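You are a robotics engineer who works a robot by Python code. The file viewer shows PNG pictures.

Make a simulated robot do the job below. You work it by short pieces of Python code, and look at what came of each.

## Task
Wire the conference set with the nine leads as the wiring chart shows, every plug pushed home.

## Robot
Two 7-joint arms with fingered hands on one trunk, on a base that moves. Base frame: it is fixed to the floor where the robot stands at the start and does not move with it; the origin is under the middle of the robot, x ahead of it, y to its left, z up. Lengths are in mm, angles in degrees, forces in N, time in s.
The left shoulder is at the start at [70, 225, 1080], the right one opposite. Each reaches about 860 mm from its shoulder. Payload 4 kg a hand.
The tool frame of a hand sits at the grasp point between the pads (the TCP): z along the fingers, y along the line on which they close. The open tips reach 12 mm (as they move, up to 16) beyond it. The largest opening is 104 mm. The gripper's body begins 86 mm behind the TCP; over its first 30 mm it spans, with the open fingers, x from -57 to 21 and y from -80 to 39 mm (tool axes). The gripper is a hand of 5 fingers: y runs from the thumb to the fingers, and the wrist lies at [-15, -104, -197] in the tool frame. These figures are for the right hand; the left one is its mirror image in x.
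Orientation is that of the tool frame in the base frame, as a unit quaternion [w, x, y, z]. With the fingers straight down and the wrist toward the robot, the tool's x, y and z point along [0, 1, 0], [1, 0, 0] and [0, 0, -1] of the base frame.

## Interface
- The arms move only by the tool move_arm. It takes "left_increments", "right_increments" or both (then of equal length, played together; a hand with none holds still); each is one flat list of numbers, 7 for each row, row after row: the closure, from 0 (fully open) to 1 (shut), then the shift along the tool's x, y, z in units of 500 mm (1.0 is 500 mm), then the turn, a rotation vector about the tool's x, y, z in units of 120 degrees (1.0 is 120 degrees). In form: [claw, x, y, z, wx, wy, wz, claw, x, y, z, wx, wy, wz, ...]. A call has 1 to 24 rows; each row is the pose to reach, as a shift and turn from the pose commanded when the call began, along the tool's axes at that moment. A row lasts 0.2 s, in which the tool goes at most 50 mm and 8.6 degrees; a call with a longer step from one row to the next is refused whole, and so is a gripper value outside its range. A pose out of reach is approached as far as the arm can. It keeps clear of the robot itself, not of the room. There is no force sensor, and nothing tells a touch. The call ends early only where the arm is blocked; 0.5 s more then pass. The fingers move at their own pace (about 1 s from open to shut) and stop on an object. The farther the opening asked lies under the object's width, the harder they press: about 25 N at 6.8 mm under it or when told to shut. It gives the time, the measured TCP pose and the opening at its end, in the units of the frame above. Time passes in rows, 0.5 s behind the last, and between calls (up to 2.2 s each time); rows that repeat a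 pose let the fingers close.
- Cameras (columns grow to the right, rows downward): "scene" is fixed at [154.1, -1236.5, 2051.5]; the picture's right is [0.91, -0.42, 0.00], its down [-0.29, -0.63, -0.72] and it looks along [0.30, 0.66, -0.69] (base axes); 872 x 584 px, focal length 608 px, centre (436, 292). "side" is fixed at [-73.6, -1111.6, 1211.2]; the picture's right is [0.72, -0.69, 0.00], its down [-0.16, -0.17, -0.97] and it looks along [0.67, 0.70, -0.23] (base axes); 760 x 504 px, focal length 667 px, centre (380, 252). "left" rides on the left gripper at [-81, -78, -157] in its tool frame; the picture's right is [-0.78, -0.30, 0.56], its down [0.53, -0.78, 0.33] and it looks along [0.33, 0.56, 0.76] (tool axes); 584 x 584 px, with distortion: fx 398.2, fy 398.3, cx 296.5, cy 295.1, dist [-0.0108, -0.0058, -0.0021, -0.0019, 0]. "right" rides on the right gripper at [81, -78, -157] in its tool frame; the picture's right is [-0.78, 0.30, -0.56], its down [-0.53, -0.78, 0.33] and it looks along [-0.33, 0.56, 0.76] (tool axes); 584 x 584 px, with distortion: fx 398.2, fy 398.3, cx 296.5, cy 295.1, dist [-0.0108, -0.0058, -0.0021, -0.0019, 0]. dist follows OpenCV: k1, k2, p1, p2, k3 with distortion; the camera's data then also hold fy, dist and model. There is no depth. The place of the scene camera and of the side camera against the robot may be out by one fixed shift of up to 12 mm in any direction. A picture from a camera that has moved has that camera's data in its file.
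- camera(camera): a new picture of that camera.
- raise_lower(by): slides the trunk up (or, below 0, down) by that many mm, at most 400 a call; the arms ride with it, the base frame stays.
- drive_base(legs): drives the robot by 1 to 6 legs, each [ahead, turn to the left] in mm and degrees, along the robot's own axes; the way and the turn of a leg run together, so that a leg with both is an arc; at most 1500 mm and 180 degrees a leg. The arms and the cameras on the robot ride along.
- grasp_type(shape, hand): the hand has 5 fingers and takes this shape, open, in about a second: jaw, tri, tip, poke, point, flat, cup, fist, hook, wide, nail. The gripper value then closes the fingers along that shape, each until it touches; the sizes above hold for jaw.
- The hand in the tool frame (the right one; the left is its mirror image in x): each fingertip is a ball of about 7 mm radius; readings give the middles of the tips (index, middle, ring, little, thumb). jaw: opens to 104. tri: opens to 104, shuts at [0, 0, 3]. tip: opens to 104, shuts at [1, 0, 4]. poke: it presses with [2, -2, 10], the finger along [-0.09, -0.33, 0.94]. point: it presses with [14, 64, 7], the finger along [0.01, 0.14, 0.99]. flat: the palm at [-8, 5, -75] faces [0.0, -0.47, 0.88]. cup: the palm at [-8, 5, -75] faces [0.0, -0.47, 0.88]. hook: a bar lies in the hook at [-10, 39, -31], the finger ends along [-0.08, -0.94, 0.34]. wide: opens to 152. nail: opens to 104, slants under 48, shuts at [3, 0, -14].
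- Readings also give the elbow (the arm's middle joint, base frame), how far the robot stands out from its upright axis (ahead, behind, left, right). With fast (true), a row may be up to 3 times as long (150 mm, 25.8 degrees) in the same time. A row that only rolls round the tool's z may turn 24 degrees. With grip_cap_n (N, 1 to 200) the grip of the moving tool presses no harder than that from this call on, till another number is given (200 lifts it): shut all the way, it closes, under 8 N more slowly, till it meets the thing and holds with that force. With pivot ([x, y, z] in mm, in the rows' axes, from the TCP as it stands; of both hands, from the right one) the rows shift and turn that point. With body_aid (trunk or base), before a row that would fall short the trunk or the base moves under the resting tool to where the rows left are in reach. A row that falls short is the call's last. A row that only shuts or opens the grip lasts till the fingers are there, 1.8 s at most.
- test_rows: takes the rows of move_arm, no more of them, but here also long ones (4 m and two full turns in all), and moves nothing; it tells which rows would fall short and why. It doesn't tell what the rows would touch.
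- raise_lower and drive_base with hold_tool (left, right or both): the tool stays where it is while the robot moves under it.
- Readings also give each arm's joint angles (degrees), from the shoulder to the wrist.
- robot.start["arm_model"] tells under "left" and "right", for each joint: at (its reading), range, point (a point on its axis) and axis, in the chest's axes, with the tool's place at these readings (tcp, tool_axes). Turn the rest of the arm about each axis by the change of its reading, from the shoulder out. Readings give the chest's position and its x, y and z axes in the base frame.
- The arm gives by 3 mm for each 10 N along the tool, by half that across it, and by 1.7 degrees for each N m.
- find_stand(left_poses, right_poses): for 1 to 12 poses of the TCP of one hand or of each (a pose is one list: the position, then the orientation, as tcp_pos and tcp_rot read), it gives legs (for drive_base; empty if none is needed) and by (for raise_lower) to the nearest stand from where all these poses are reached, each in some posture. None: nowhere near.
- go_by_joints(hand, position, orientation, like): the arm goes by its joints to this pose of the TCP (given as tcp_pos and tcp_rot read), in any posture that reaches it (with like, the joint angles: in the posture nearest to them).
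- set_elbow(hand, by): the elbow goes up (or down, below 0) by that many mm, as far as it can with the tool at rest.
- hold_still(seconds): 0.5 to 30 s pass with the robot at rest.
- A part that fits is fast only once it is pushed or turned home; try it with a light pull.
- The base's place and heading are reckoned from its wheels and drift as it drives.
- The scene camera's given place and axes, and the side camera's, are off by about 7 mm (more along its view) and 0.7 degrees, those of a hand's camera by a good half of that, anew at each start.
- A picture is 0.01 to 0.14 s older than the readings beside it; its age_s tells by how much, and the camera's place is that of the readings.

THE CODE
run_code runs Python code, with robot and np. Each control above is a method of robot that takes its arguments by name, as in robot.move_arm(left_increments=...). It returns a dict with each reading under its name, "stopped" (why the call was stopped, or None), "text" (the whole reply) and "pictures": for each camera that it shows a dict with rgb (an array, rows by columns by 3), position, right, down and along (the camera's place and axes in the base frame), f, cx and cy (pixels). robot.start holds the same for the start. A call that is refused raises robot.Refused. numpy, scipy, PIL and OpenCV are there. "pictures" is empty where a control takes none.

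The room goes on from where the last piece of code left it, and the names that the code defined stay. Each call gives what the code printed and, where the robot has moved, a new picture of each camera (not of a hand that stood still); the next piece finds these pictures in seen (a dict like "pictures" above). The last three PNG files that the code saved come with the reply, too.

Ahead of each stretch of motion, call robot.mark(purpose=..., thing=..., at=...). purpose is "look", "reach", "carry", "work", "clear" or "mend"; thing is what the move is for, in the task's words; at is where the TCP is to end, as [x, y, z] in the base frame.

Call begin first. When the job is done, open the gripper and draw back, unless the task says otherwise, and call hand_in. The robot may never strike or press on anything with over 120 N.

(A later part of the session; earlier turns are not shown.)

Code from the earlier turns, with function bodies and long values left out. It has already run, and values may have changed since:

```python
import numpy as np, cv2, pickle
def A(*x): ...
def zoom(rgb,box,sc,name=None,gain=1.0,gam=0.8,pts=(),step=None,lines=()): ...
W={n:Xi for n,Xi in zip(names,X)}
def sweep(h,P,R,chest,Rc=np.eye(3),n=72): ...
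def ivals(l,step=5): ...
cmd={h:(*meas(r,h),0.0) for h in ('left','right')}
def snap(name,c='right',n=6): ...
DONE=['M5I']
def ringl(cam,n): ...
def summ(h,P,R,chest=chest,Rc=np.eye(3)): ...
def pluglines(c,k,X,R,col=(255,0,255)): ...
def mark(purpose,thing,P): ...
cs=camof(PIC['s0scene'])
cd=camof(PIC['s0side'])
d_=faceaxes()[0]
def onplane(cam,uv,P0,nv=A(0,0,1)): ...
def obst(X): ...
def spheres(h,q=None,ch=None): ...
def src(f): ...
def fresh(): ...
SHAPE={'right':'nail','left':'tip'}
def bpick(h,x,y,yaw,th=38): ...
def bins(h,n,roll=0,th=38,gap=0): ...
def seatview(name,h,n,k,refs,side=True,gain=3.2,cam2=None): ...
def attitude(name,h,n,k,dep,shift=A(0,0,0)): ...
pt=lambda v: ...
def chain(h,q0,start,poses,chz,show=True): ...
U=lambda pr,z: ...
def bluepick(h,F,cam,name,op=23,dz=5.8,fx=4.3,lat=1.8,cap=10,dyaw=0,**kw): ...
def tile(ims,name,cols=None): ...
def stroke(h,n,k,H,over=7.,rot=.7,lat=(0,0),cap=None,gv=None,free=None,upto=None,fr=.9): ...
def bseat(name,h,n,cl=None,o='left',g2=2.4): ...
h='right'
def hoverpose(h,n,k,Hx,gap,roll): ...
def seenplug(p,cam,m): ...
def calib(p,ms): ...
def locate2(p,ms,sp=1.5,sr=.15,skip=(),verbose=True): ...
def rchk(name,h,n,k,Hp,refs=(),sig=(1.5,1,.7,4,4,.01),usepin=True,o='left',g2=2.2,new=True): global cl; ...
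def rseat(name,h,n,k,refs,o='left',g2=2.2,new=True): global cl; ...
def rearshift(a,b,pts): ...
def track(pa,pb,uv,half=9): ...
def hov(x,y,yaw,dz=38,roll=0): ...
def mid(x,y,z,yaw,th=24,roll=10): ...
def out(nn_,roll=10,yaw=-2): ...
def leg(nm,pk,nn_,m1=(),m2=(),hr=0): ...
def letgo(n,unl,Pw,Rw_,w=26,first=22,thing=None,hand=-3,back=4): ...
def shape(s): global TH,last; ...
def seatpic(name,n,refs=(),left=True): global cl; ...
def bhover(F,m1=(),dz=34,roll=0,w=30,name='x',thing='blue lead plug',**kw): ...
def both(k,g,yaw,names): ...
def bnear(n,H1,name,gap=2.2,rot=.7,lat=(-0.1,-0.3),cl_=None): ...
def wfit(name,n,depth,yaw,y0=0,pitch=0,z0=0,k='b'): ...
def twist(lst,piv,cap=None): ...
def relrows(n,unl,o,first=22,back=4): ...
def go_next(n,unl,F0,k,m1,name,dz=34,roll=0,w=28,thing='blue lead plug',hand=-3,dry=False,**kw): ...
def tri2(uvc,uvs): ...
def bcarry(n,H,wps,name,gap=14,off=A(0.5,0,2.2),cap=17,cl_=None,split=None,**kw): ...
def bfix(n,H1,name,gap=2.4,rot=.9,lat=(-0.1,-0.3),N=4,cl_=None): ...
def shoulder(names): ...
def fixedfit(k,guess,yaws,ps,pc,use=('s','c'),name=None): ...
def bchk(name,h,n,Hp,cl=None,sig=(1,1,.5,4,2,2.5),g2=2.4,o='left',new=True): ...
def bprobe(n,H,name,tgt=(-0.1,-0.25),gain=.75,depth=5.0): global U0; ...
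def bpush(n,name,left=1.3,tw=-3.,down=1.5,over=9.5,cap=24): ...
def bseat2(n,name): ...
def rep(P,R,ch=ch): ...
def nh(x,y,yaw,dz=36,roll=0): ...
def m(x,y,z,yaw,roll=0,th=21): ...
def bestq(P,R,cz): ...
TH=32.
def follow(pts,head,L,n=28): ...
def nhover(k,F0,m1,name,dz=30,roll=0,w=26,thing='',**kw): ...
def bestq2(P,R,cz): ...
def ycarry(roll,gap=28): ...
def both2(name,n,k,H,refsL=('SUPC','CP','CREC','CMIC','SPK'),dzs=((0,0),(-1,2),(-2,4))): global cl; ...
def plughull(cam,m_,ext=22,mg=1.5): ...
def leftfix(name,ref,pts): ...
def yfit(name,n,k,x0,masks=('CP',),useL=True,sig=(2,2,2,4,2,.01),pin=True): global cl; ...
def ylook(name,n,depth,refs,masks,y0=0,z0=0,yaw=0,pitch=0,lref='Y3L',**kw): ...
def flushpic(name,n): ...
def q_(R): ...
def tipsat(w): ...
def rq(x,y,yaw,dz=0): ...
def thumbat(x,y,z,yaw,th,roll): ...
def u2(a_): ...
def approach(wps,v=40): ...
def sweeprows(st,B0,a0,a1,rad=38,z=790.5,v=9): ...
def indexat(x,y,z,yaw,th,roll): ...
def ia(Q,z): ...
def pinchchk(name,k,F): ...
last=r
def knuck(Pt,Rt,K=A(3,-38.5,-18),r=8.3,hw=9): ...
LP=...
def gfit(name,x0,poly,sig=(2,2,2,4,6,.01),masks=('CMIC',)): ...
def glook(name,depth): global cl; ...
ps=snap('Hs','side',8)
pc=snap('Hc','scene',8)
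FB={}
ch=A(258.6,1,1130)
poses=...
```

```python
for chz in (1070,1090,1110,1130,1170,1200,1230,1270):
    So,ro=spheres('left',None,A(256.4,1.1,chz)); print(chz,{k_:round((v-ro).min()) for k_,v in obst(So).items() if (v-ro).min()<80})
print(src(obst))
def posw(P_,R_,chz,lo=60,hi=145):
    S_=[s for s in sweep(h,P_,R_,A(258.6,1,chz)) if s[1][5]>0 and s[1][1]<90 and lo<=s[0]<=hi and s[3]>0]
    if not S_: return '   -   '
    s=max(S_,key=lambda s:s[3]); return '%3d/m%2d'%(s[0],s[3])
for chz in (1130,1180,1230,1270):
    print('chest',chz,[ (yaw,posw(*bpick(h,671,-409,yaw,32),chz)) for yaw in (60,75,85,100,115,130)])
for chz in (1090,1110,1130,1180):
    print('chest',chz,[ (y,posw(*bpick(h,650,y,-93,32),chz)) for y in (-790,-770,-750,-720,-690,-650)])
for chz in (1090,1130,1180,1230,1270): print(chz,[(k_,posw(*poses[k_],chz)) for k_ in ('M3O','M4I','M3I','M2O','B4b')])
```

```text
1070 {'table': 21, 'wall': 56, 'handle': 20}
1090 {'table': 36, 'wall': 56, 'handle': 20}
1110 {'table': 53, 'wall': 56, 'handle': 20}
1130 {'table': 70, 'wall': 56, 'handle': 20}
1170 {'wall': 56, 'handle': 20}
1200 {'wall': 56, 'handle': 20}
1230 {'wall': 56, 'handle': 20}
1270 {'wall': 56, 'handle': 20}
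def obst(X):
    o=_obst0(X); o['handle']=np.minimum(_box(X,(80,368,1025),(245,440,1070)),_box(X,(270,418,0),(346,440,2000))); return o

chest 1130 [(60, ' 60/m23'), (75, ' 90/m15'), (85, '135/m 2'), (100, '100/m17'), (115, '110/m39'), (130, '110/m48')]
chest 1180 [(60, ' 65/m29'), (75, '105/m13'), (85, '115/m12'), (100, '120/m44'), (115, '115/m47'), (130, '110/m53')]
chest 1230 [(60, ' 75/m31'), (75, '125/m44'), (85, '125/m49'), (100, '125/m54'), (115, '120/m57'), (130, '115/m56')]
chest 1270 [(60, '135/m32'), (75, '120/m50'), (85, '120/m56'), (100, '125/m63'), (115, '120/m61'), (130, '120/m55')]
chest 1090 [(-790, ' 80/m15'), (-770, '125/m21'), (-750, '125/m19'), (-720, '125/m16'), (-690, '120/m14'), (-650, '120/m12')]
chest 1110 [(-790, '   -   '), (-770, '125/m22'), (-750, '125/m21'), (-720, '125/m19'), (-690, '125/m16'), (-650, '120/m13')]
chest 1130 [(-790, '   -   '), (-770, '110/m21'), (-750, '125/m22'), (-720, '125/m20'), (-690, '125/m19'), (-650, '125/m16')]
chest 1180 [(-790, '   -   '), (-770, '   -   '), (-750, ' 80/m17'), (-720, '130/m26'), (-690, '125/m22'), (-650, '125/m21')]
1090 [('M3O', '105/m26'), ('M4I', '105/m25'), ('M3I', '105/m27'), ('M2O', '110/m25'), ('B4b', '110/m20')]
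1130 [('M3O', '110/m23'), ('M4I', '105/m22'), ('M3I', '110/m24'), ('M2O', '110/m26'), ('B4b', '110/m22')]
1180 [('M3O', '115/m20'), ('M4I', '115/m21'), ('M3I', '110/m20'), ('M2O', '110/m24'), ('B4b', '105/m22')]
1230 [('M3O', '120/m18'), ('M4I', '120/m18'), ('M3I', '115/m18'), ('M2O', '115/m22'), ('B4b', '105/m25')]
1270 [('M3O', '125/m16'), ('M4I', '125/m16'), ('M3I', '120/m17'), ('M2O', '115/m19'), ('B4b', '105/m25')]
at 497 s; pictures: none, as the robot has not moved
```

```python
SHAPE[h]='tip'; q0=np.array(last['right_joint angles'])
o1=m(790,-55,945,0,22,24)
r0=chain(h,q0,cmd[h],[('out',[o1])],1130)
for chz in (1130,1180,1230,1270):
    dz=chz-1130; st=(o1[0]+A(0,0,dz),o1[1],1.)
    print('chest',chz)
    for m1,m2 in (([mid(720,-250,915+dz*.5,40,28,15)],[mid(720,-430,880,45,28,15)]),([mid(700,-220,900+dz*.5,70,28,15)],[mid(730,-400,870,70,24,20),mid(780,-450,880,25,26,20)])):
        chain(h,r0[-1],st,leg('B5a',(671.3,-408.7,85),'M3O',m1,m2),chz); print()
SHAPE[h]='nail'
```

```text
out       [  98.   22.  -97.  106. -105.   99.    5.] el [ 639. -328. 1173.] err 0 m 16/16 step 9 j2min 17 {'stack': 4}
chest 1130
B5a hov   [ 136.  116. -145.  110.  -84.   44. -172.] el [ 248. -526. 1024.] err 0 m 0/0 step 28 j2min 24 {}
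B5a       [ 124.  107. -147.  109.  -80.   29. -172.] el [ 266. -542. 1068.] err 8 m 0/0 step 12 j2min 107 {}
M3O hov   [ 114.   65. -141.  106. -138.   71.  -19.] el [ 473. -517. 1178.] err 6 m 0/6 step 16 j2min 65 {}
M3O       [ 112.   60. -140.  100. -136.   69.  -20.] el [ 496. -504. 1181.] err 0 m 6/7 step 3 j2min 60 {'mics': 8, 'plinth': 22}
M3O out   [ 126.   75. -139.  109. -123.   74.  -37.] el [ 418. -538. 1178.] err 0 m 7/8 step 7 j2min 62 {'mics': 15}

B5a hov   [ 136.  116. -145.  110.  -84.   44. -172.] el [ 248. -526. 1023.] err 0 m 0/0 step 31 j2min 23 {}
B5a       [ 124.  107. -147.  109.  -80.   29. -172.] el [ 266. -542. 1068.] err 8 m 0/0 step 12 j2min 107 {}
M3O hov   [ 117.   63. -145.  106. -138.   70.  -17.] el [ 477. -513. 1187.] err 6 m 0/2 step 14 j2min 63 {}
M3O       [ 114.   59. -144.  100. -135.   67.  -18.] el [ 500. -500. 1189.] err 0 m 2/3 step 3 j2min 59 {'mics': 8, 'plinth': 22}
M3O out   [ 130.   73. -144.  109. -122.   73.  -37.] el [ 420. -536. 1186.] err 0 m 3/3 step 7 j2min 61 {'mics': 15}

chest 1180
B5a hov   [  93.   98. -126.  109.  -74.   16. -172.] el [ 298. -553. 1167.] err 14 m 0/0 step 39 j2min 24 {}
B5a       [  90.   93. -131.  107.  -74.    8. -172.] el [ 325. -554. 1167.] err 20 m 0/0 step 5 j2min 93 {}
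M3O hov   [  98.   65. -130.  102. -145.   71.  -17.] el [ 481. -517. 1189.] err 18 m 0/17 step 23 j2min 65 {}
M3O       [  97.   61. -129.   96. -142.   69.  -18.] el [ 502. -505. 1189.] err 0 m 17/18 step 3 j2min 61 {'mics': 8, 'plinth': 22}
M3O out   [ 108.   75. -127.  107. -129.   72.  -34.] el [ 427. -539. 1200.] err 0 m 18/20 step 6 j2min 63 {'mics': 15}

B5a hov   [ 108.  101. -139.  109.  -76.   19. -172.] el [ 288. -551. 1152.] err 13 m 0/0 step 26 j2min 23 {}
B5a       [ 106.   95. -146.  107.  -75.    9. -172.] el [ 317. -554. 1160.] err 19 m 0/0 step 6 j2min 95 {}
M3O hov   [ 105.   62. -139.  102. -143.   68.  -13.] el [ 492. -510. 1207.] err 17 m 0/8 step 15 j2min 62 {}
M3O       [ 103.   58. -138.   96. -140.   66.  -15.] el [ 512. -497. 1207.] err 0 m 8/9 step 3 j2min 58 {'mics': 8, 'plinth': 22}
M3O out   [ 117.   73. -138.  107. -127.   69.  -32.] el [ 432. -536. 1217.] err 0 m 9/9 step 7 j2min 60 {'mics': 15}

chest 1230
B5a hov   [ 104.   92. -147.  106.  -74.    6. -172.] el [ 330. -554. 1213.] err 21 m 0/0 step 64 j2min 24 {}
B5a       [ -32.   81.  -11.   99.  -79.    8. -172.] el [ 279. -529. 1113.] err 26 m 0/0 step 125 j2min 81 {}
M3O hov   [  34.   63.  -55.   97. -164.   78.  -37.] el [ 432. -509. 1099.] err 53 m 0/0 step 23 j2min 53 {}
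M3O       [  38.   59.  -55.   91. -164.   77.  -40.] el [ 451. -497. 1089.] err 0 m 0/0 step 3 j2min 59 {'mics': 8, 'plinth': 22}
M3O out   [  36.   72.  -49.  104. -143.   79.  -44.] el [ 408. -533. 1143.] err 0 m 3/21 step 8 j2min 60 {'mics': 15}

B5a hov   [ 104.   92. -147.  106.  -75.    5. -171.] el [ 330. -554. 1213.] err 21 m 0/0 step 23 j2min 23 {}
B5a       [ -32.   81.  -11.   99.  -79.    8. -172.] el [ 279. -529. 1113.] err 26 m 0/0 step 125 j2min 81 {}
M3O hov   [  35.   63.  -56.   97. -163.   78.  -36.] el [ 433. -510. 1101.] err 55 m 0/1 step 19 j2min 55 {}
M3O       [  38.   59.  -56.   91. -163.   77.  -40.] el [ 452. -498. 1092.] err 0 m 1/1 step 3 j2min 59 {'mics': 8, 'plinth': 22}
M3O out   [  37.   72.  -51.  104. -143.   79.  -44.] el [ 408. -533. 1145.] err 0 m 3/21 step 8 j2min 61 {'mics': 15}

chest 1270
B5a hov   [  58.   84. -110.   94. -155.  -14.  -90.] el [ 368. -550. 1237.] err 0 m 9/9 step 20 j2min 24 {}
B5a       [  49.   79. -106.   88. -142.  -17. -103.] el [ 387. -544. 1213.] err 0 m 13/22 step 7 j2min 79 {}
M3O hov   [  85.   57. -131.   92. -150.   64.   -6.] el [ 517. -494. 1241.] err 0 m 0/14 step 32 j2min 57 {}
M3O       [  85.   54. -130.   86. -147.   61.   -8.] el [ 534. -481. 1238.] err 0 m 14/17 step 3 j2min 54 {'mics': 8, 'plinth': 22}
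M3O out   [  96.   69. -130.  100. -136.   61.  -23.] el [ 461. -527. 1272.] err 0 m 16/17 step 6 j2min 56 {'mics': 15}

B5a hov   [ -37.   62.   10.   96.  -95.   28. -172.] el [ 292. -544. 1196.] err 68 m 0/0 step 135 j2min 23 {}
B5a       [ -36.   58.   10.   92. -100.   28. -172.] el [ 280. -537. 1176.] err 102 m 0/0 step 3 j2min 58 {}
M3O hov   [  42.   62.  -70.   92. -163.   73.  -29.] el [ 448. -506. 1146.] err 97 m 0/1 step 28 j2min 50 {}
M3O       [  44.   58.  -70.   86. -163.   72.  -32.] el [ 466. -494. 1138.] err 0 m 1/1 step 3 j2min 58 {'mics': 8, 'plinth': 22}
M3O out   [  45.   72.  -66.  100. -144.   73.  -38.] el [ 419. -531. 1190.] err 0 m 4/20 step 7 j2min 60 {'mics': 15}
at 497 s; pictures: none, as the robot has not moved
```

```python
SHAPE[h]='tip'
o1=m(785,-62,950,-6,20,24)
r0=chain(h,q0,cmd[h],[('out',[o1])],1130)
for m1,m2 in (([mid(650,-170,900,-50,28,10)],[mid(575,-350,850,-62,30,10),mid(690,-428,882,-25,30,8)]),([mid(660,-190,900,-50,28,0)],[mid(575,-350,850,-62,30,0),mid(690,-428,882,-25,30,0)])):
    rr=chain(h,r0[-1],(*o1,1.),leg('B4b',(516.5,-251,-92),'M3I',m1,m2),1130); print()
SHAPE[h]='nail'
def negw(P_,R_,chz,lo=-20,hi=100):
    S_=[s for s in sweep(h,P_,R_,A(258.6,1,chz)) if s[1][5]<0 and s[1][1]<90 and lo<=s[0]<=hi and s[3]>4]
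    return ivals([s[0] for s in S_]) if S_ else '-'
for xy in ((560,-170),(600,-125),(620,-150)): print(xy,[(yaw,negw(*bpick(h,*xy,yaw,32),1130)) for yaw in (95,110,125,140)])
```

```text
out       [  99.   20.  -97.  105. -102.  103.   10.] el [ 642. -318. 1177.] err 0 m 12/12 step 9 j2min 17 {'stack': 4}
B4b hov   [  82.   41. -109.  123.  -72.  103.   98.] el [ 586. -426. 1087.] err 0 m 0/12 step 10 j2min 20 {}
B4b       [  78.   40. -112.  120.  -77.  101.   96.] el [ 587. -420. 1068.] err 0 m 12/14 step 3 j2min 40 {}
M3I hov   [ 100.   63. -122.  110. -140.   83.  -18.] el [ 492. -510. 1147.] err 0 m 4/24 step 14 j2min 40 {}
M3I       [  99.   59. -122.  103. -138.   80.  -20.] el [ 511. -499. 1148.] err 0 m 24/25 step 3 j2min 59 {'mics': 8, 'plinth': 22}
M3I out   [ 108.   72. -118.  113. -125.   83.  -31.] el [ 445. -532. 1159.] err 0 m 26/29 step 5 j2min 61 {'mics': 15}

B4b hov   [  89.   39. -118.  123.  -69.   97.   96.] el [ 597. -416. 1118.] err 0 m 0/18 step 9 j2min 20 {}
B4b       [  85.   37. -120.  120.  -74.   94.   94.] el [ 601. -408. 1096.] err 0 m 18/21 step 3 j2min 37 {}
M3I hov   [ 109.   59. -135.  110. -137.   79.  -13.] el [ 503. -501. 1176.] err 0 m 4/12 step 12 j2min 37 {}
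M3I       [ 108.   56. -134.  103. -135.   76.  -15.] el [ 521. -488. 1177.] err 0 m 12/13 step 3 j2min 56 {'mics': 8, 'plinth': 22}
M3I out   [ 120.   69. -132.  113. -122.   79.  -29.] el [ 449. -527. 1184.] err 0 m 13/15 step 5 j2min 58 {'mics': 15}

(560, -170) [(95, '-'), (110, '-5..100'), (125, '10..100'), (140, '20..100')]
(600, -125) [(95, '-'), (110, '-15..100'), (125, '0..100'), (140, '10..100')]
(620, -150) [(95, '-15..100'), (110, '-15..100'), (125, '0..100'), (140, '10..100')]
at 497 s; pictures: none, as the robot has not moved
```

```python
SHAPE[h]='tip'
for m1 in ([mid(650,-170,890,-50,24,20)],[mid(650,-170,890,-45,18,22)],[mid(650,-190,880,-45,20,15)],[mid(670,-160,900,-35,20,25),mid(570,-230,860,-75,24,12)]):
    rr=chain(h,r0[-1],(*o1,1.),leg('B4b',(516.5,-251,-92),'M3I',m1,[mid(575,-350,845,-66,24,15),mid(690,-428,878,-25,26,15)])[:4],1130); print()
SHAPE[h]='nail'
```

```text
B4b hov   [  79.   42. -105.  123.  -73.  106.   99.] el [ 581. -430. 1074.] err 0 m 5/9 step 10 j2min 21 {}
B4b       [  75.   41. -108.  120.  -78.  103.   96.] el [ 581. -424. 1055.] err 0 m 10/12 step 3 j2min 41 {}
M3I hov   [  92.   65. -113.  110. -143.   85.  -21.] el [ 486. -515. 1128.] err 0 m 7/21 step 14 j2min 41 {}
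M3I       [  92.   61. -112.  103. -141.   83.  -23.] el [ 504. -504. 1128.] err 0 m 22/23 step 3 j2min 61 {'mics': 8, 'plinth': 22}

B4b hov   [  79.   42. -106.  123.  -73.  105.   99.] el [ 582. -429. 1077.] err 0 m 9/10 step 10 j2min 21 {}
B4b       [  75.   40. -109.  120.  -78.  103.   96.] el [ 582. -423. 1058.] err 0 m 10/12 step 3 j2min 40 {}
M3I hov   [  93.   65. -114.  110. -142.   85.  -21.] el [ 486. -514. 1130.] err 0 m 8/22 step 14 j2min 41 {}
M3I       [  93.   61. -113.  103. -141.   83.  -23.] el [ 505. -504. 1130.] err 0 m 22/23 step 3 j2min 61 {'mics': 8, 'plinth': 22}

B4b hov   [  80.   42. -107.  123.  -73.  105.   98.] el [ 583. -428. 1079.] err 0 m 6/10 step 9 j2min 21 {}
B4b       [  76.   40. -109.  120.  -78.  102.   96.] el [ 583. -422. 1060.] err 0 m 11/13 step 3 j2min 40 {}
M3I hov   [  93.   65. -114.  110. -142.   85.  -21.] el [ 487. -514. 1131.] err 0 m 8/22 step 14 j2min 41 {}
M3I       [  93.   61. -114.  103. -141.   83.  -22.] el [ 505. -503. 1132.] err 0 m 22/23 step 3 j2min 61 {'mics': 8, 'plinth': 22}

B4b hov   [  79.   42. -106.  123.  -73.  106.   99.] el [ 582. -429. 1076.] err 0 m 8/9 step 9 j2min 21 {}
B4b       [  75.   40. -108.  120.  -78.  103.   96.] el [ 582. -423. 1057.] err 0 m 10/12 step 3 j2min 40 {}
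M3I hov   [  92.   65. -113.  110. -142.   85.  -21.] el [ 486. -514. 1129.] err 0 m 8/22 step 14 j2min 41 {}
M3I       [  92.   61. -112.  103. -141.   83.  -23.] el [ 504. -504. 1129.] err 0 m 22/23 step 3 j2min 61 {'mics': 8, 'plinth': 22}
at 497 s; pictures: none, as the robot has not moved
```

```python
r=letgo('RECI',(-14.9,5.4,-13.5),o1[0],o1[1],w=26,first=20,thing='plug in RECORDER INPUT',back=7)
if r is not None:
    p,cam=seatpic('G15','RECI',['RECP','M1I','CMIC','CREC'],left=False); pL=snap('G15L','left',6); leftfix('G15L','G9L',LP); flushpic('G15','RECI')
```

```text
9 rows; err 0.0 margin 12 end 12 step 7 q [  99.   20.  -97.  104. -103.  103.   10.] elbow [ 640. -318. 1178.] {('mics', 'hand'): 40, ('stack', 'hand'): 3} other None | every row is in reach 
r t500.0 [785.9 -62.6 951.1] err [ 0.9 -0.6  1.1] [-0.05 -0.12  0.26] w 26.2 q [ 102.   20.  -99.  104. -100.  101.   10.] el [ 639. -318. 1191.] cz 1127.7
  fix [ 0.22 -0.6  -0.27 -0.09  0.2   0.02] {'M2O': [0.2, 0.8], '*RECP': [0.2, 0.2], '*M1I': [0.1, -0.3], '*CMIC': [-0.9, -0.0], '*CREC': [0.1, -0.2]}
  left: shifts [[0.08, 0.15], [-0.1, 0.03], [-0.17, 0.01]] res [[0.0, -0.0], [0.01, -0.01], [-0.01, 0.02]]
at 500 s; pictures: scene, right, side, v1187.png, v1188.png
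```

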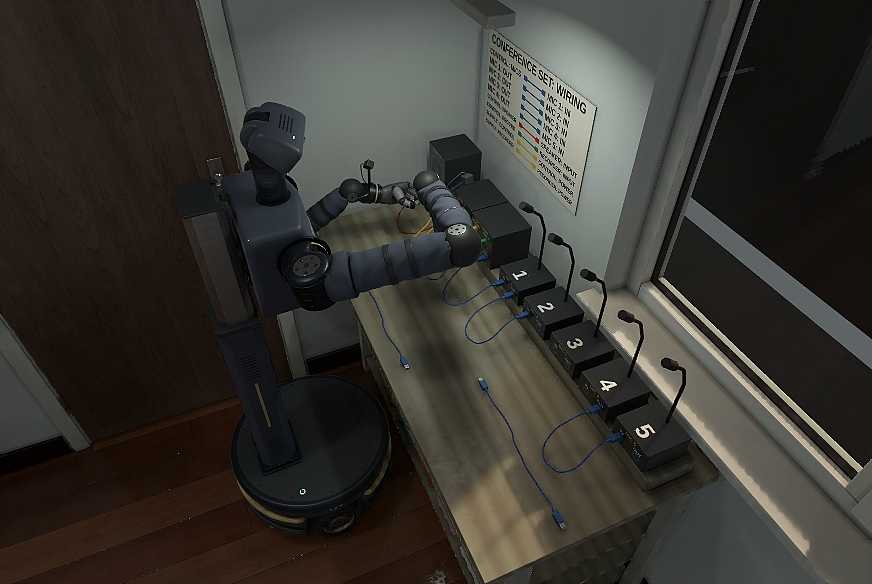

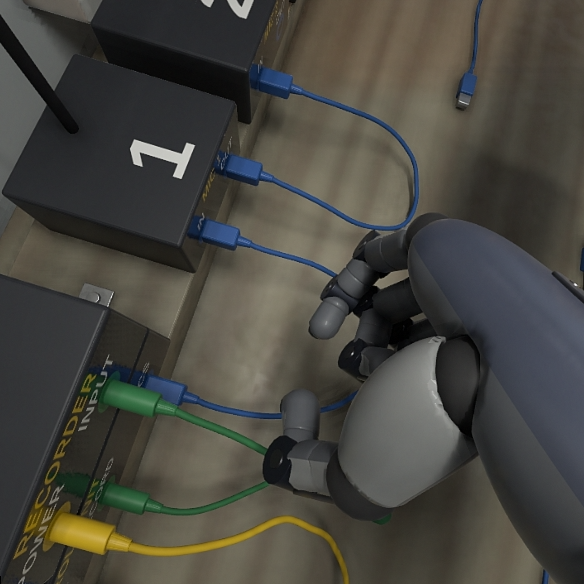

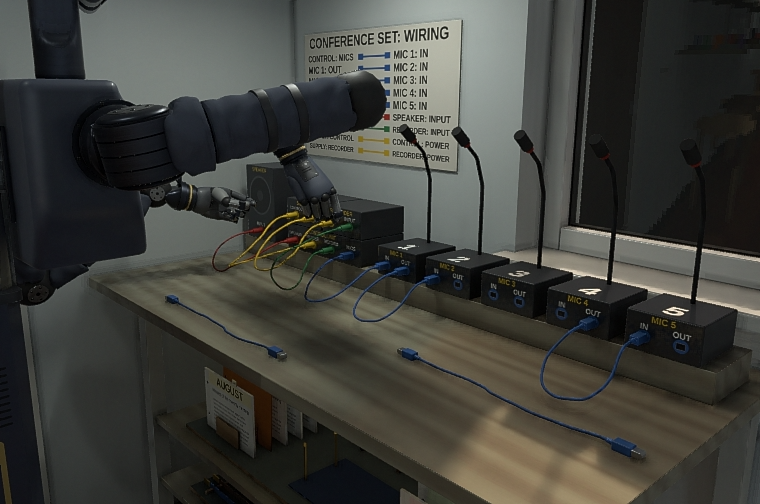

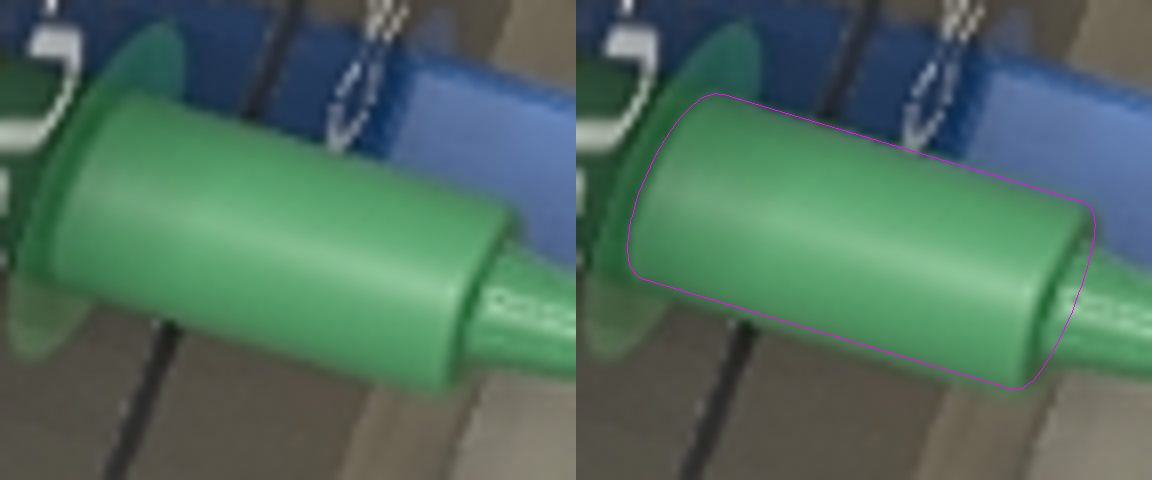

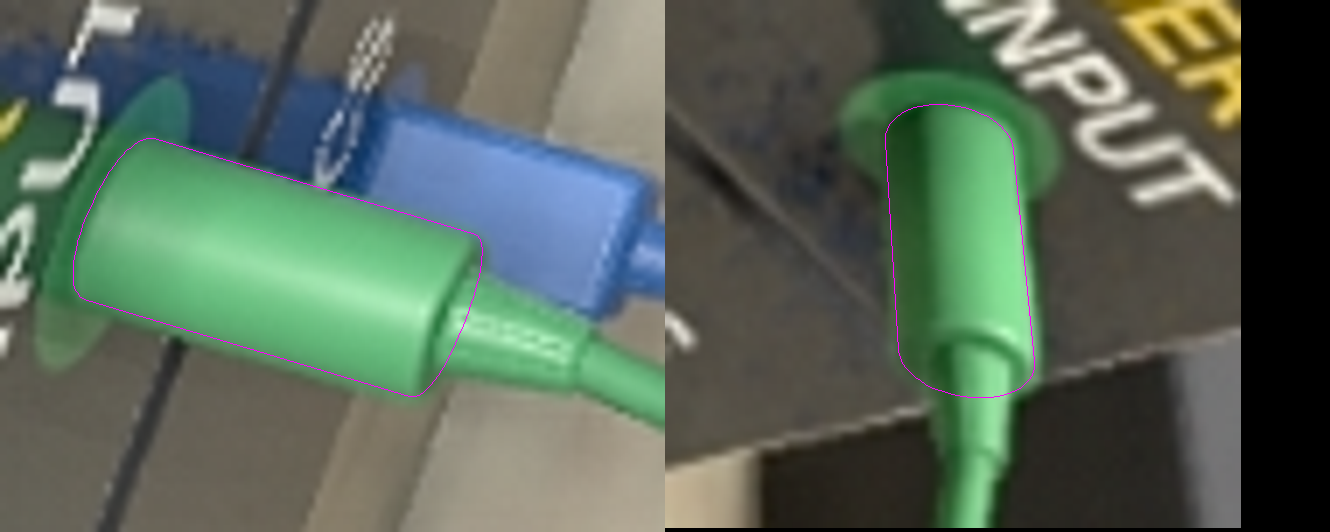

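```python
mark('reach','blue lead plug',A(516,-247,828))
shape('tip'); print(TH,SHAPE)
Fd=dict(X=A(516.5,-250.8,788.5),x=A(516.5,-250.8,788.5,-92.5,0,0))
res=bhover(Fd,[mid(650,-170,890,-45,18,22)],name='K1',w=30)
if res: FK,camK,pK=res
```

```text
32.0 {'right': 'tip', 'left': 'nail'}
14 rows; err 0.0 margin 12 end 15 step 10 q [  82.   40. -110.  123.  -72.  102.   98.] elbow [ 589. -423. 1086.] {('table', 'hand'): 1} other None | every row is in reach 
r t504.5 [ 516.1 -243.7  829.9] err [ 1.07 -0.57  1.9 ] [-0.1  -0.1   0.09] w 30.3 q [  88.   38. -116.  123.  -70.   98.   97.] el [ 594. -416. 1109.] cz 1126.5
plug [ 518.16 -250.62  788.5   -91.69   -0.01   -0.  ] sd [0.14 0.09 0.3  0.71 0.49 0.5 ] mad 0.02
  along -0.25 -> [ 518.15 -250.58  788.5   -91.67   -0.01   -0.  ] mad 0.01
at 505 s; pictures: scene, right, side, v1189.png
```

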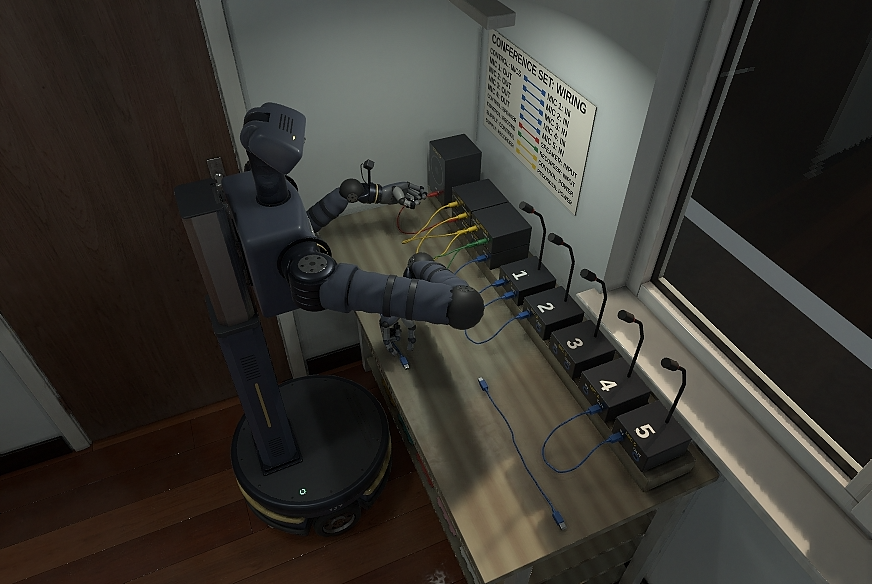

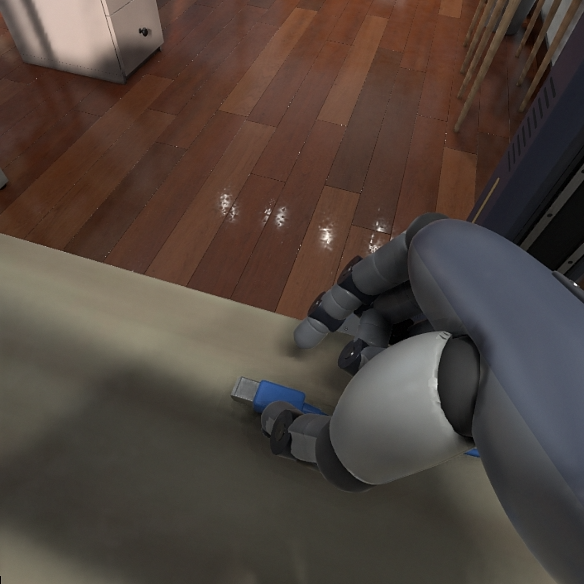

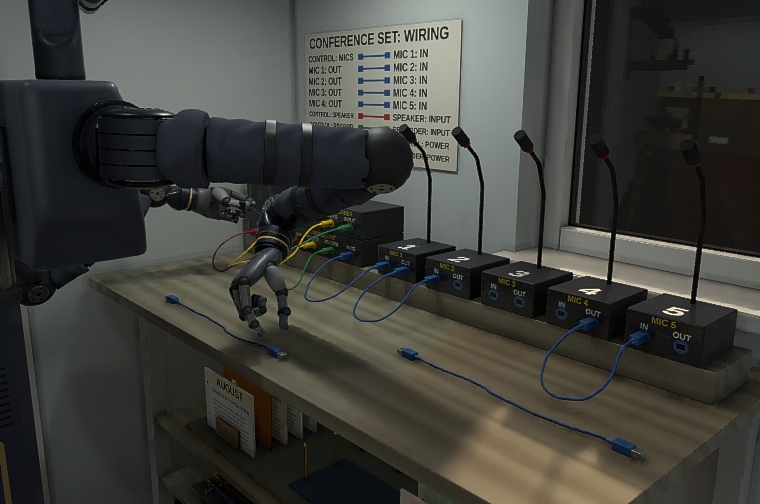

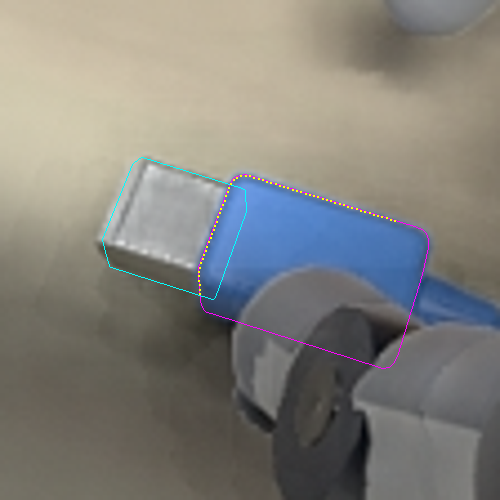

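```python
HK=bluepick(h,FK,camK,'K2',op=23,dz=4.6,fx=3.8,cap=12)
print(last['right_gripper_width'])
```

```text
5 rows; err 0.0 margin 17 end 19 step 2 q [  84.   38. -119.  120.  -75.   96.   95.] elbow [ 598. -410. 1087.] {('table', 'hand'): -2} other None | every row is in reach 
r t506.6 [ 515.8 -246.9  792.9] err [ 1.18 -0.41  1.92] [-0.53 -0.36  0.09] w 9.0 q [  84.   37. -118.  120.  -75.   96.   95.] el [ 599. -412. 1090.] cz 1126.5
true-target [-0.86  1.35 -0.74] [ 2.3 11.   3.6] [ -1.1 -13.6   2.6] []
in hand [ 3.49  1.8  -4.57  2.13 -0.39 -1.47] sd [0.09 0.18 0.37 0.56 0.92 1.44] mad 0.06 112 tip [28.67  2.73 -4.74]
9.0
at 507 s; pictures: scene, right, side, v1190.png
```

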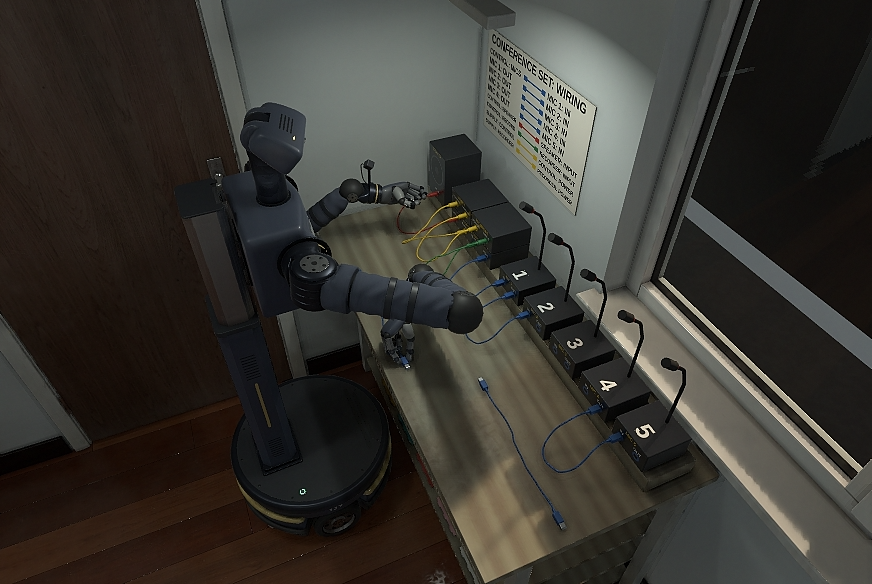

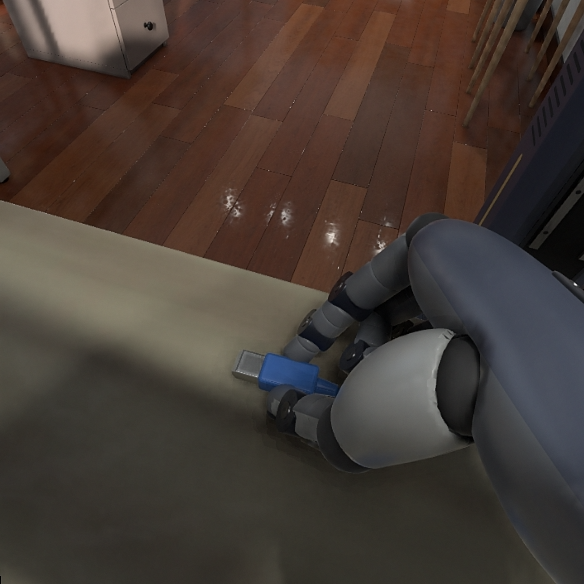

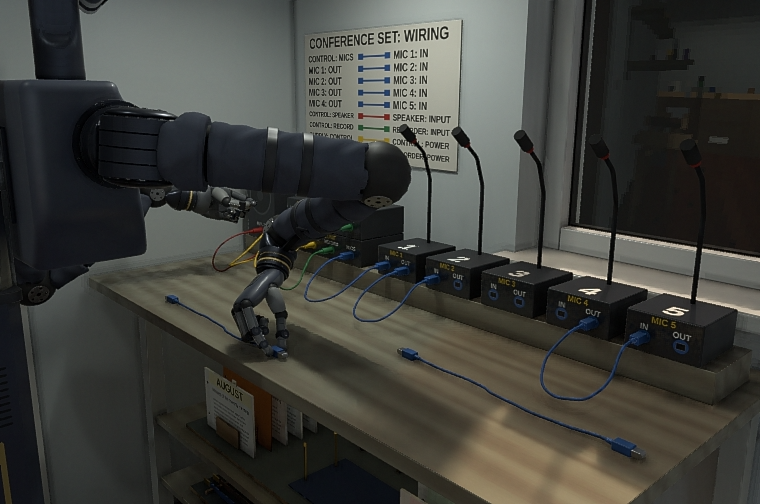

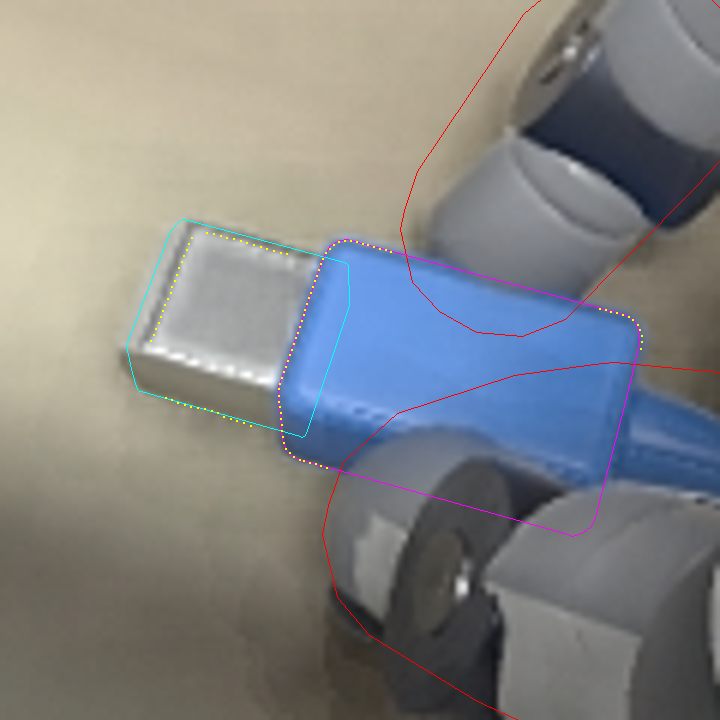

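```python
n='M3I'; HK['x'][2]=-4.25
HK1=bcarry(n,HK,[mid(545,-345,845,-70,25,14),mid(680,-432,880,-27,26,15)],'K3',cap=18)
```

```text
20 rows; err 0.0 margin 3 end 21 step 14 q [ 103.   61. -126.  108. -138.   82.  -15.] elbow [ 500. -505. 1153.] {('table', 'hand'): 4, ('mics', 'hand'): 7, ('plinth', 'hand'): 19, ('gooseneck', 'hand'): 35} other None | every row is in reach 
r t511.0 [ 820.9 -430.9  859.8] err [ 1.93 -0.77  2.73] [ 0.05 -0.19 -0.04] w 9.8 q [ 102.   61. -125.  108. -138.   83.  -16.] el [ 499. -507. 1149.] cz 1126.8
  fix [-0.03 -1.95 -0.03 -0.08  0.   -0.02] {'M2O': [-0.1, 0.1], 'M3I': [0.1, -0.1], 'M3O': [-0.2, 0.1], 'M4I': [-0.0, 0.1]}
in hand [ 4.14  1.64 -4.11 -3.35  1.54  0.55] sd [0.12 0.24 0.47 0.73 1.25 1.83] mad 0.06 58 tip [29.29  0.17 -3.43]
  true-cmd [0.99 0.01 2.93] load [-1.15 -0.53 -0.03] 
  TIP M3I [-13.58  -2.54   1.64] ang [-5.47  1.73  1.05]
[0.7, 11.7, 4.3] [2.4, -14.2, 3.2]
at 511 s; pictures: scene, right, side, v1191.png
```

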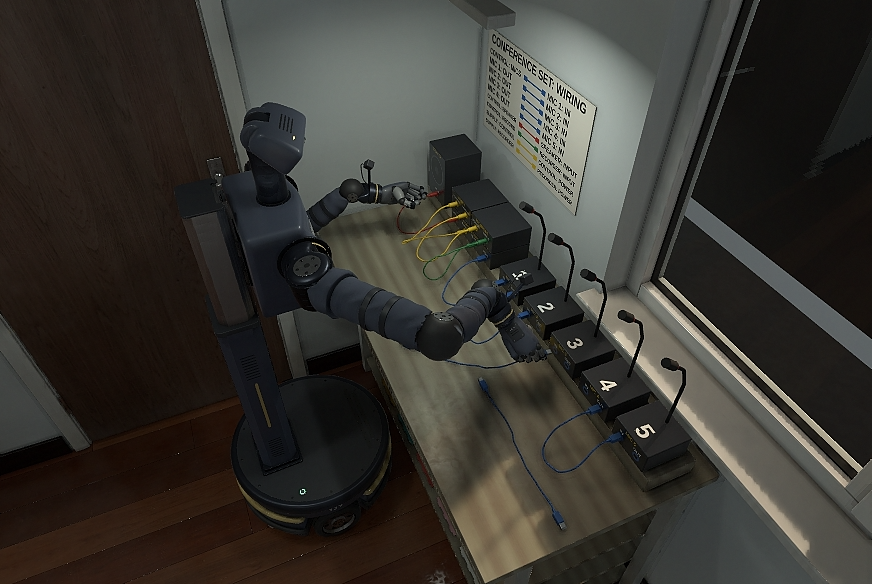

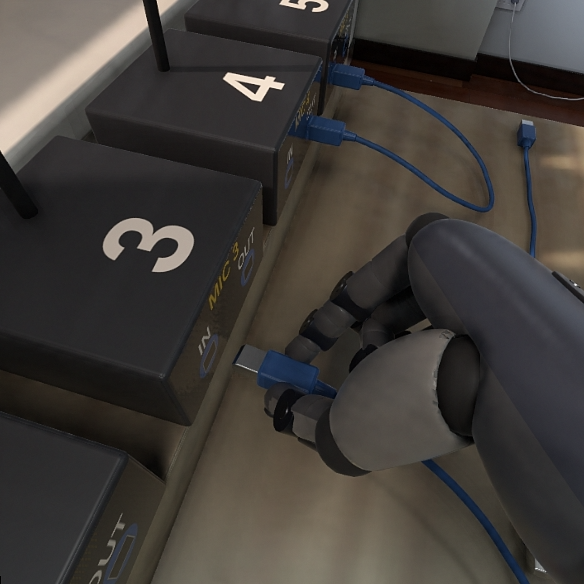

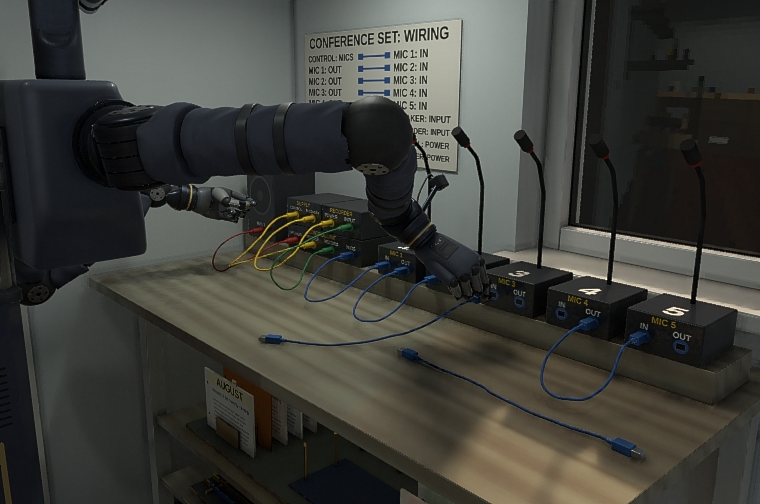

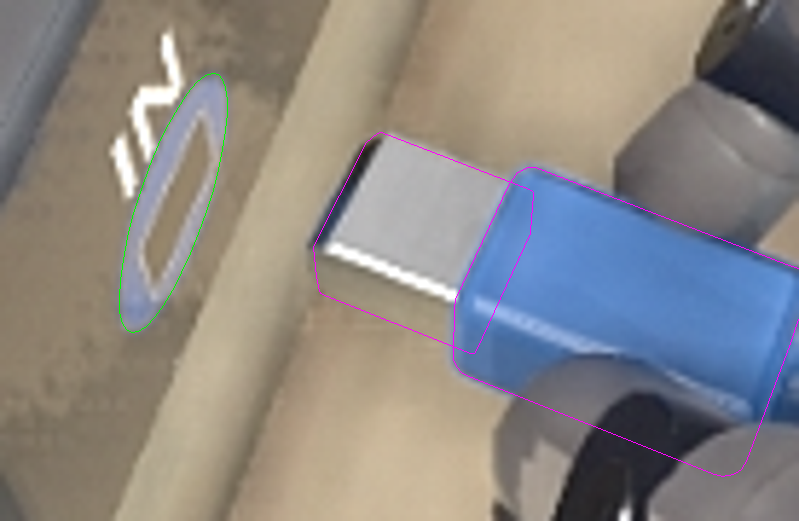

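```python
HK2=bnear(n,HK1,'K4',gap=2.6,rot=.8)
def sidechk(name,n,H,g=2.4):
    pc=snap(name,'side',12); u=cd.proj(W[n]-d_*10); bx=(*(u-A(26,15)),*(u+A(22,15)))
    tile([zoom(pc['rgb'],bx,17,None,g),zoom(pc['rgb'],bx,17,None,g,lines=pluglines(cd,'b',H['Xw'],H['Rw'])+[(ringl(cd,n),(0,255,0))])],fresh()); return pc
pc=sidechk('K4s',n,HK2)
```

```text
r t512.2 [ 832.  -430.3  860. ] err [ 1.94 -0.07  4.17] [-0.1  -0.14  0.31] w 10.3 q [ 104.   61. -127.  106. -137.   78.  -21.] el [ 500. -504. 1155.] cz 1124.2
  fix [ 0.03 -1.38 -0.36  0.    0.   -0.04] {'M2O': [0.0, 0.1], 'M3I': [0.1, -0.0], 'M3O': [-0.1, -0.0]}
in hand [ 3.41  2.07 -4.04  0.54  2.    0.99] sd [0.11 0.22 0.47 0.7  1.2  1.64] mad 0.06 66 tip [28.59  2.31 -3.16]
  true-cmd [1.3  0.71 3.17] load [-1.73 -0.53 -0.03] 
  TIP M3I [-3.11  2.86  0.08] ang [3.14 0.53 1.35]
[0.7, 11.7, 4.3] [-0.2, -14.2, 3.2]
at 513 s; pictures: scene, right, side, v1192.png, v1193.png
```

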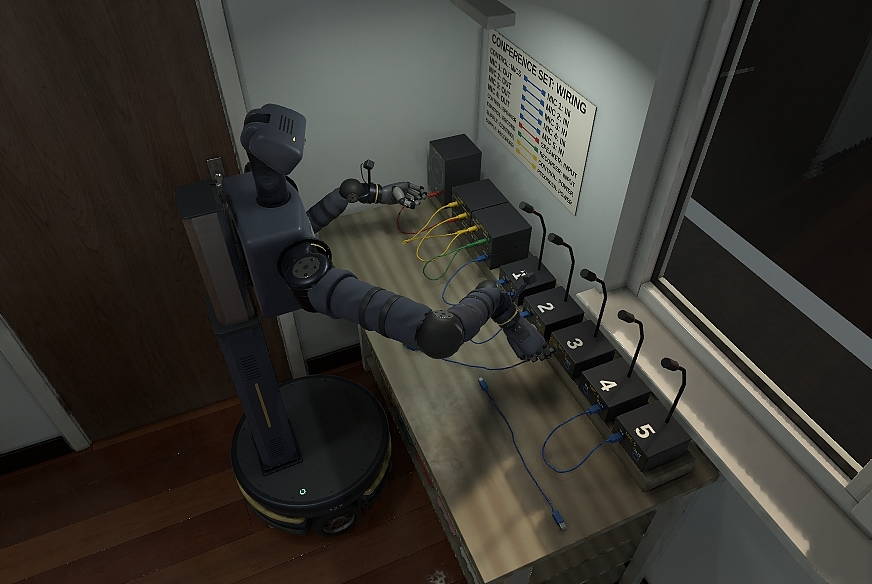

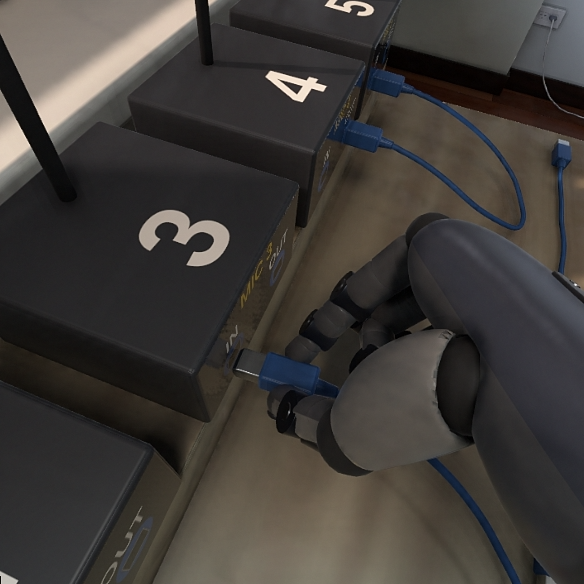

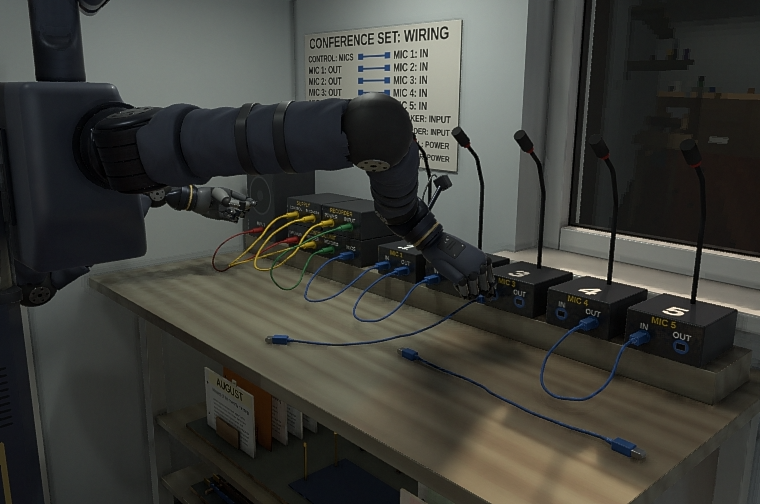

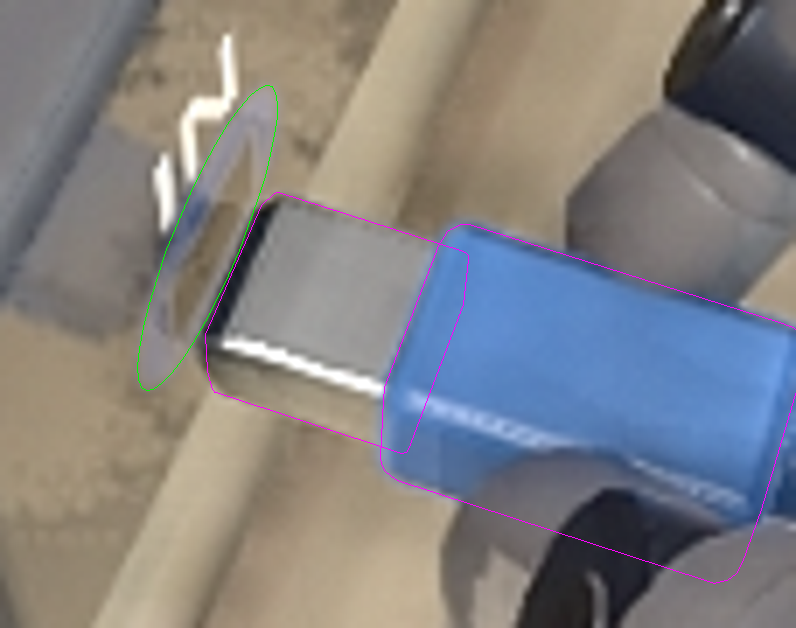

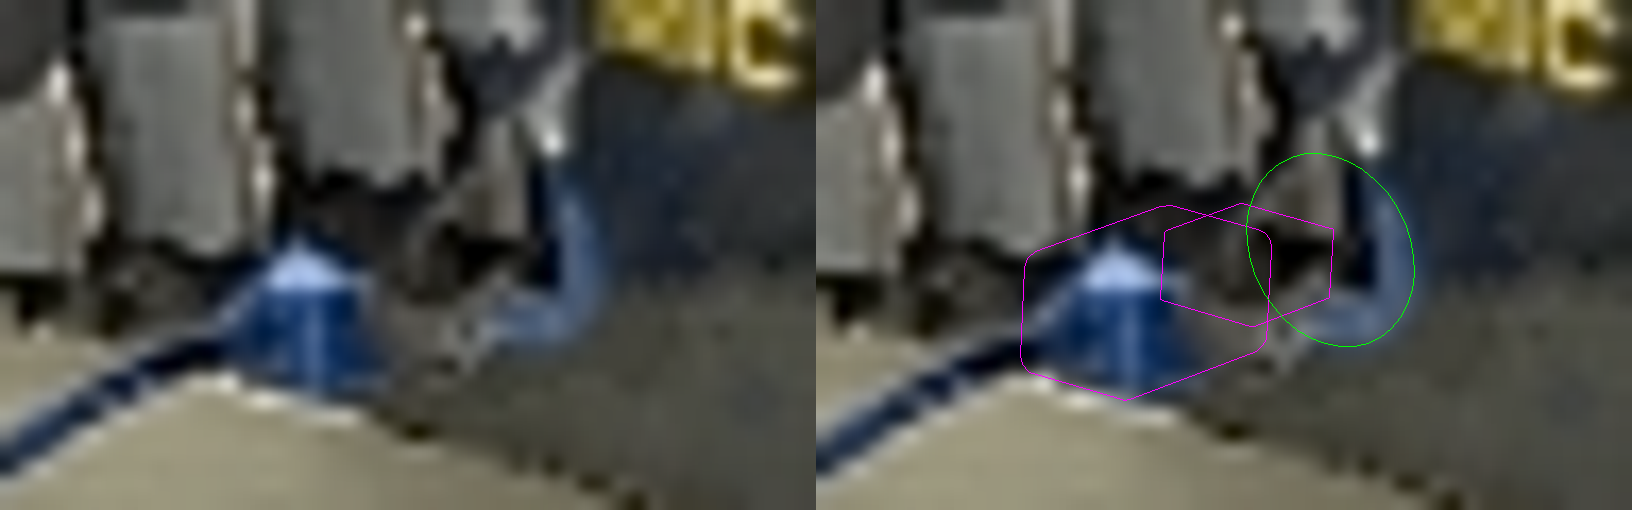

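```python
HK3=bfix(n,HK2,'K5',gap=2.4,rot=.8,N=4)
```

```text
r t513.7 [ 832.3 -432.8  859.1] err [ 1.68 -0.83  3.43] [-0.3   0.03  0.04] w 10.2 q [ 104.   60. -127.  105. -136.   80.  -20.] el [ 505. -502. 1155.] cz 1124.2
  fix [ 0.38 -0.49  0.57 -0.   -0.   -0.01] {'M3I': [0.1, 0.0], 'M3O': [-0.1, 0.0]}
in hand [ 3.36  2.12 -3.94  0.86  2.45  0.94] sd [0.11 0.22 0.46 0.69 1.18 1.65] mad 0.05 66 tip [28.53  2.5  -2.86]
  true-cmd [ 0.58 -0.25  2.99] load [-1.73 -0.53 -0.03] 
  TIP M3I [-3.17 -0.95 -0.2 ] ang [0.83 0.51 1.08]
[0.7, 11.7, 4.3] [-0.2, -14.2, 3.2]
at 514 s; pictures: scene, side, v1194.png
```

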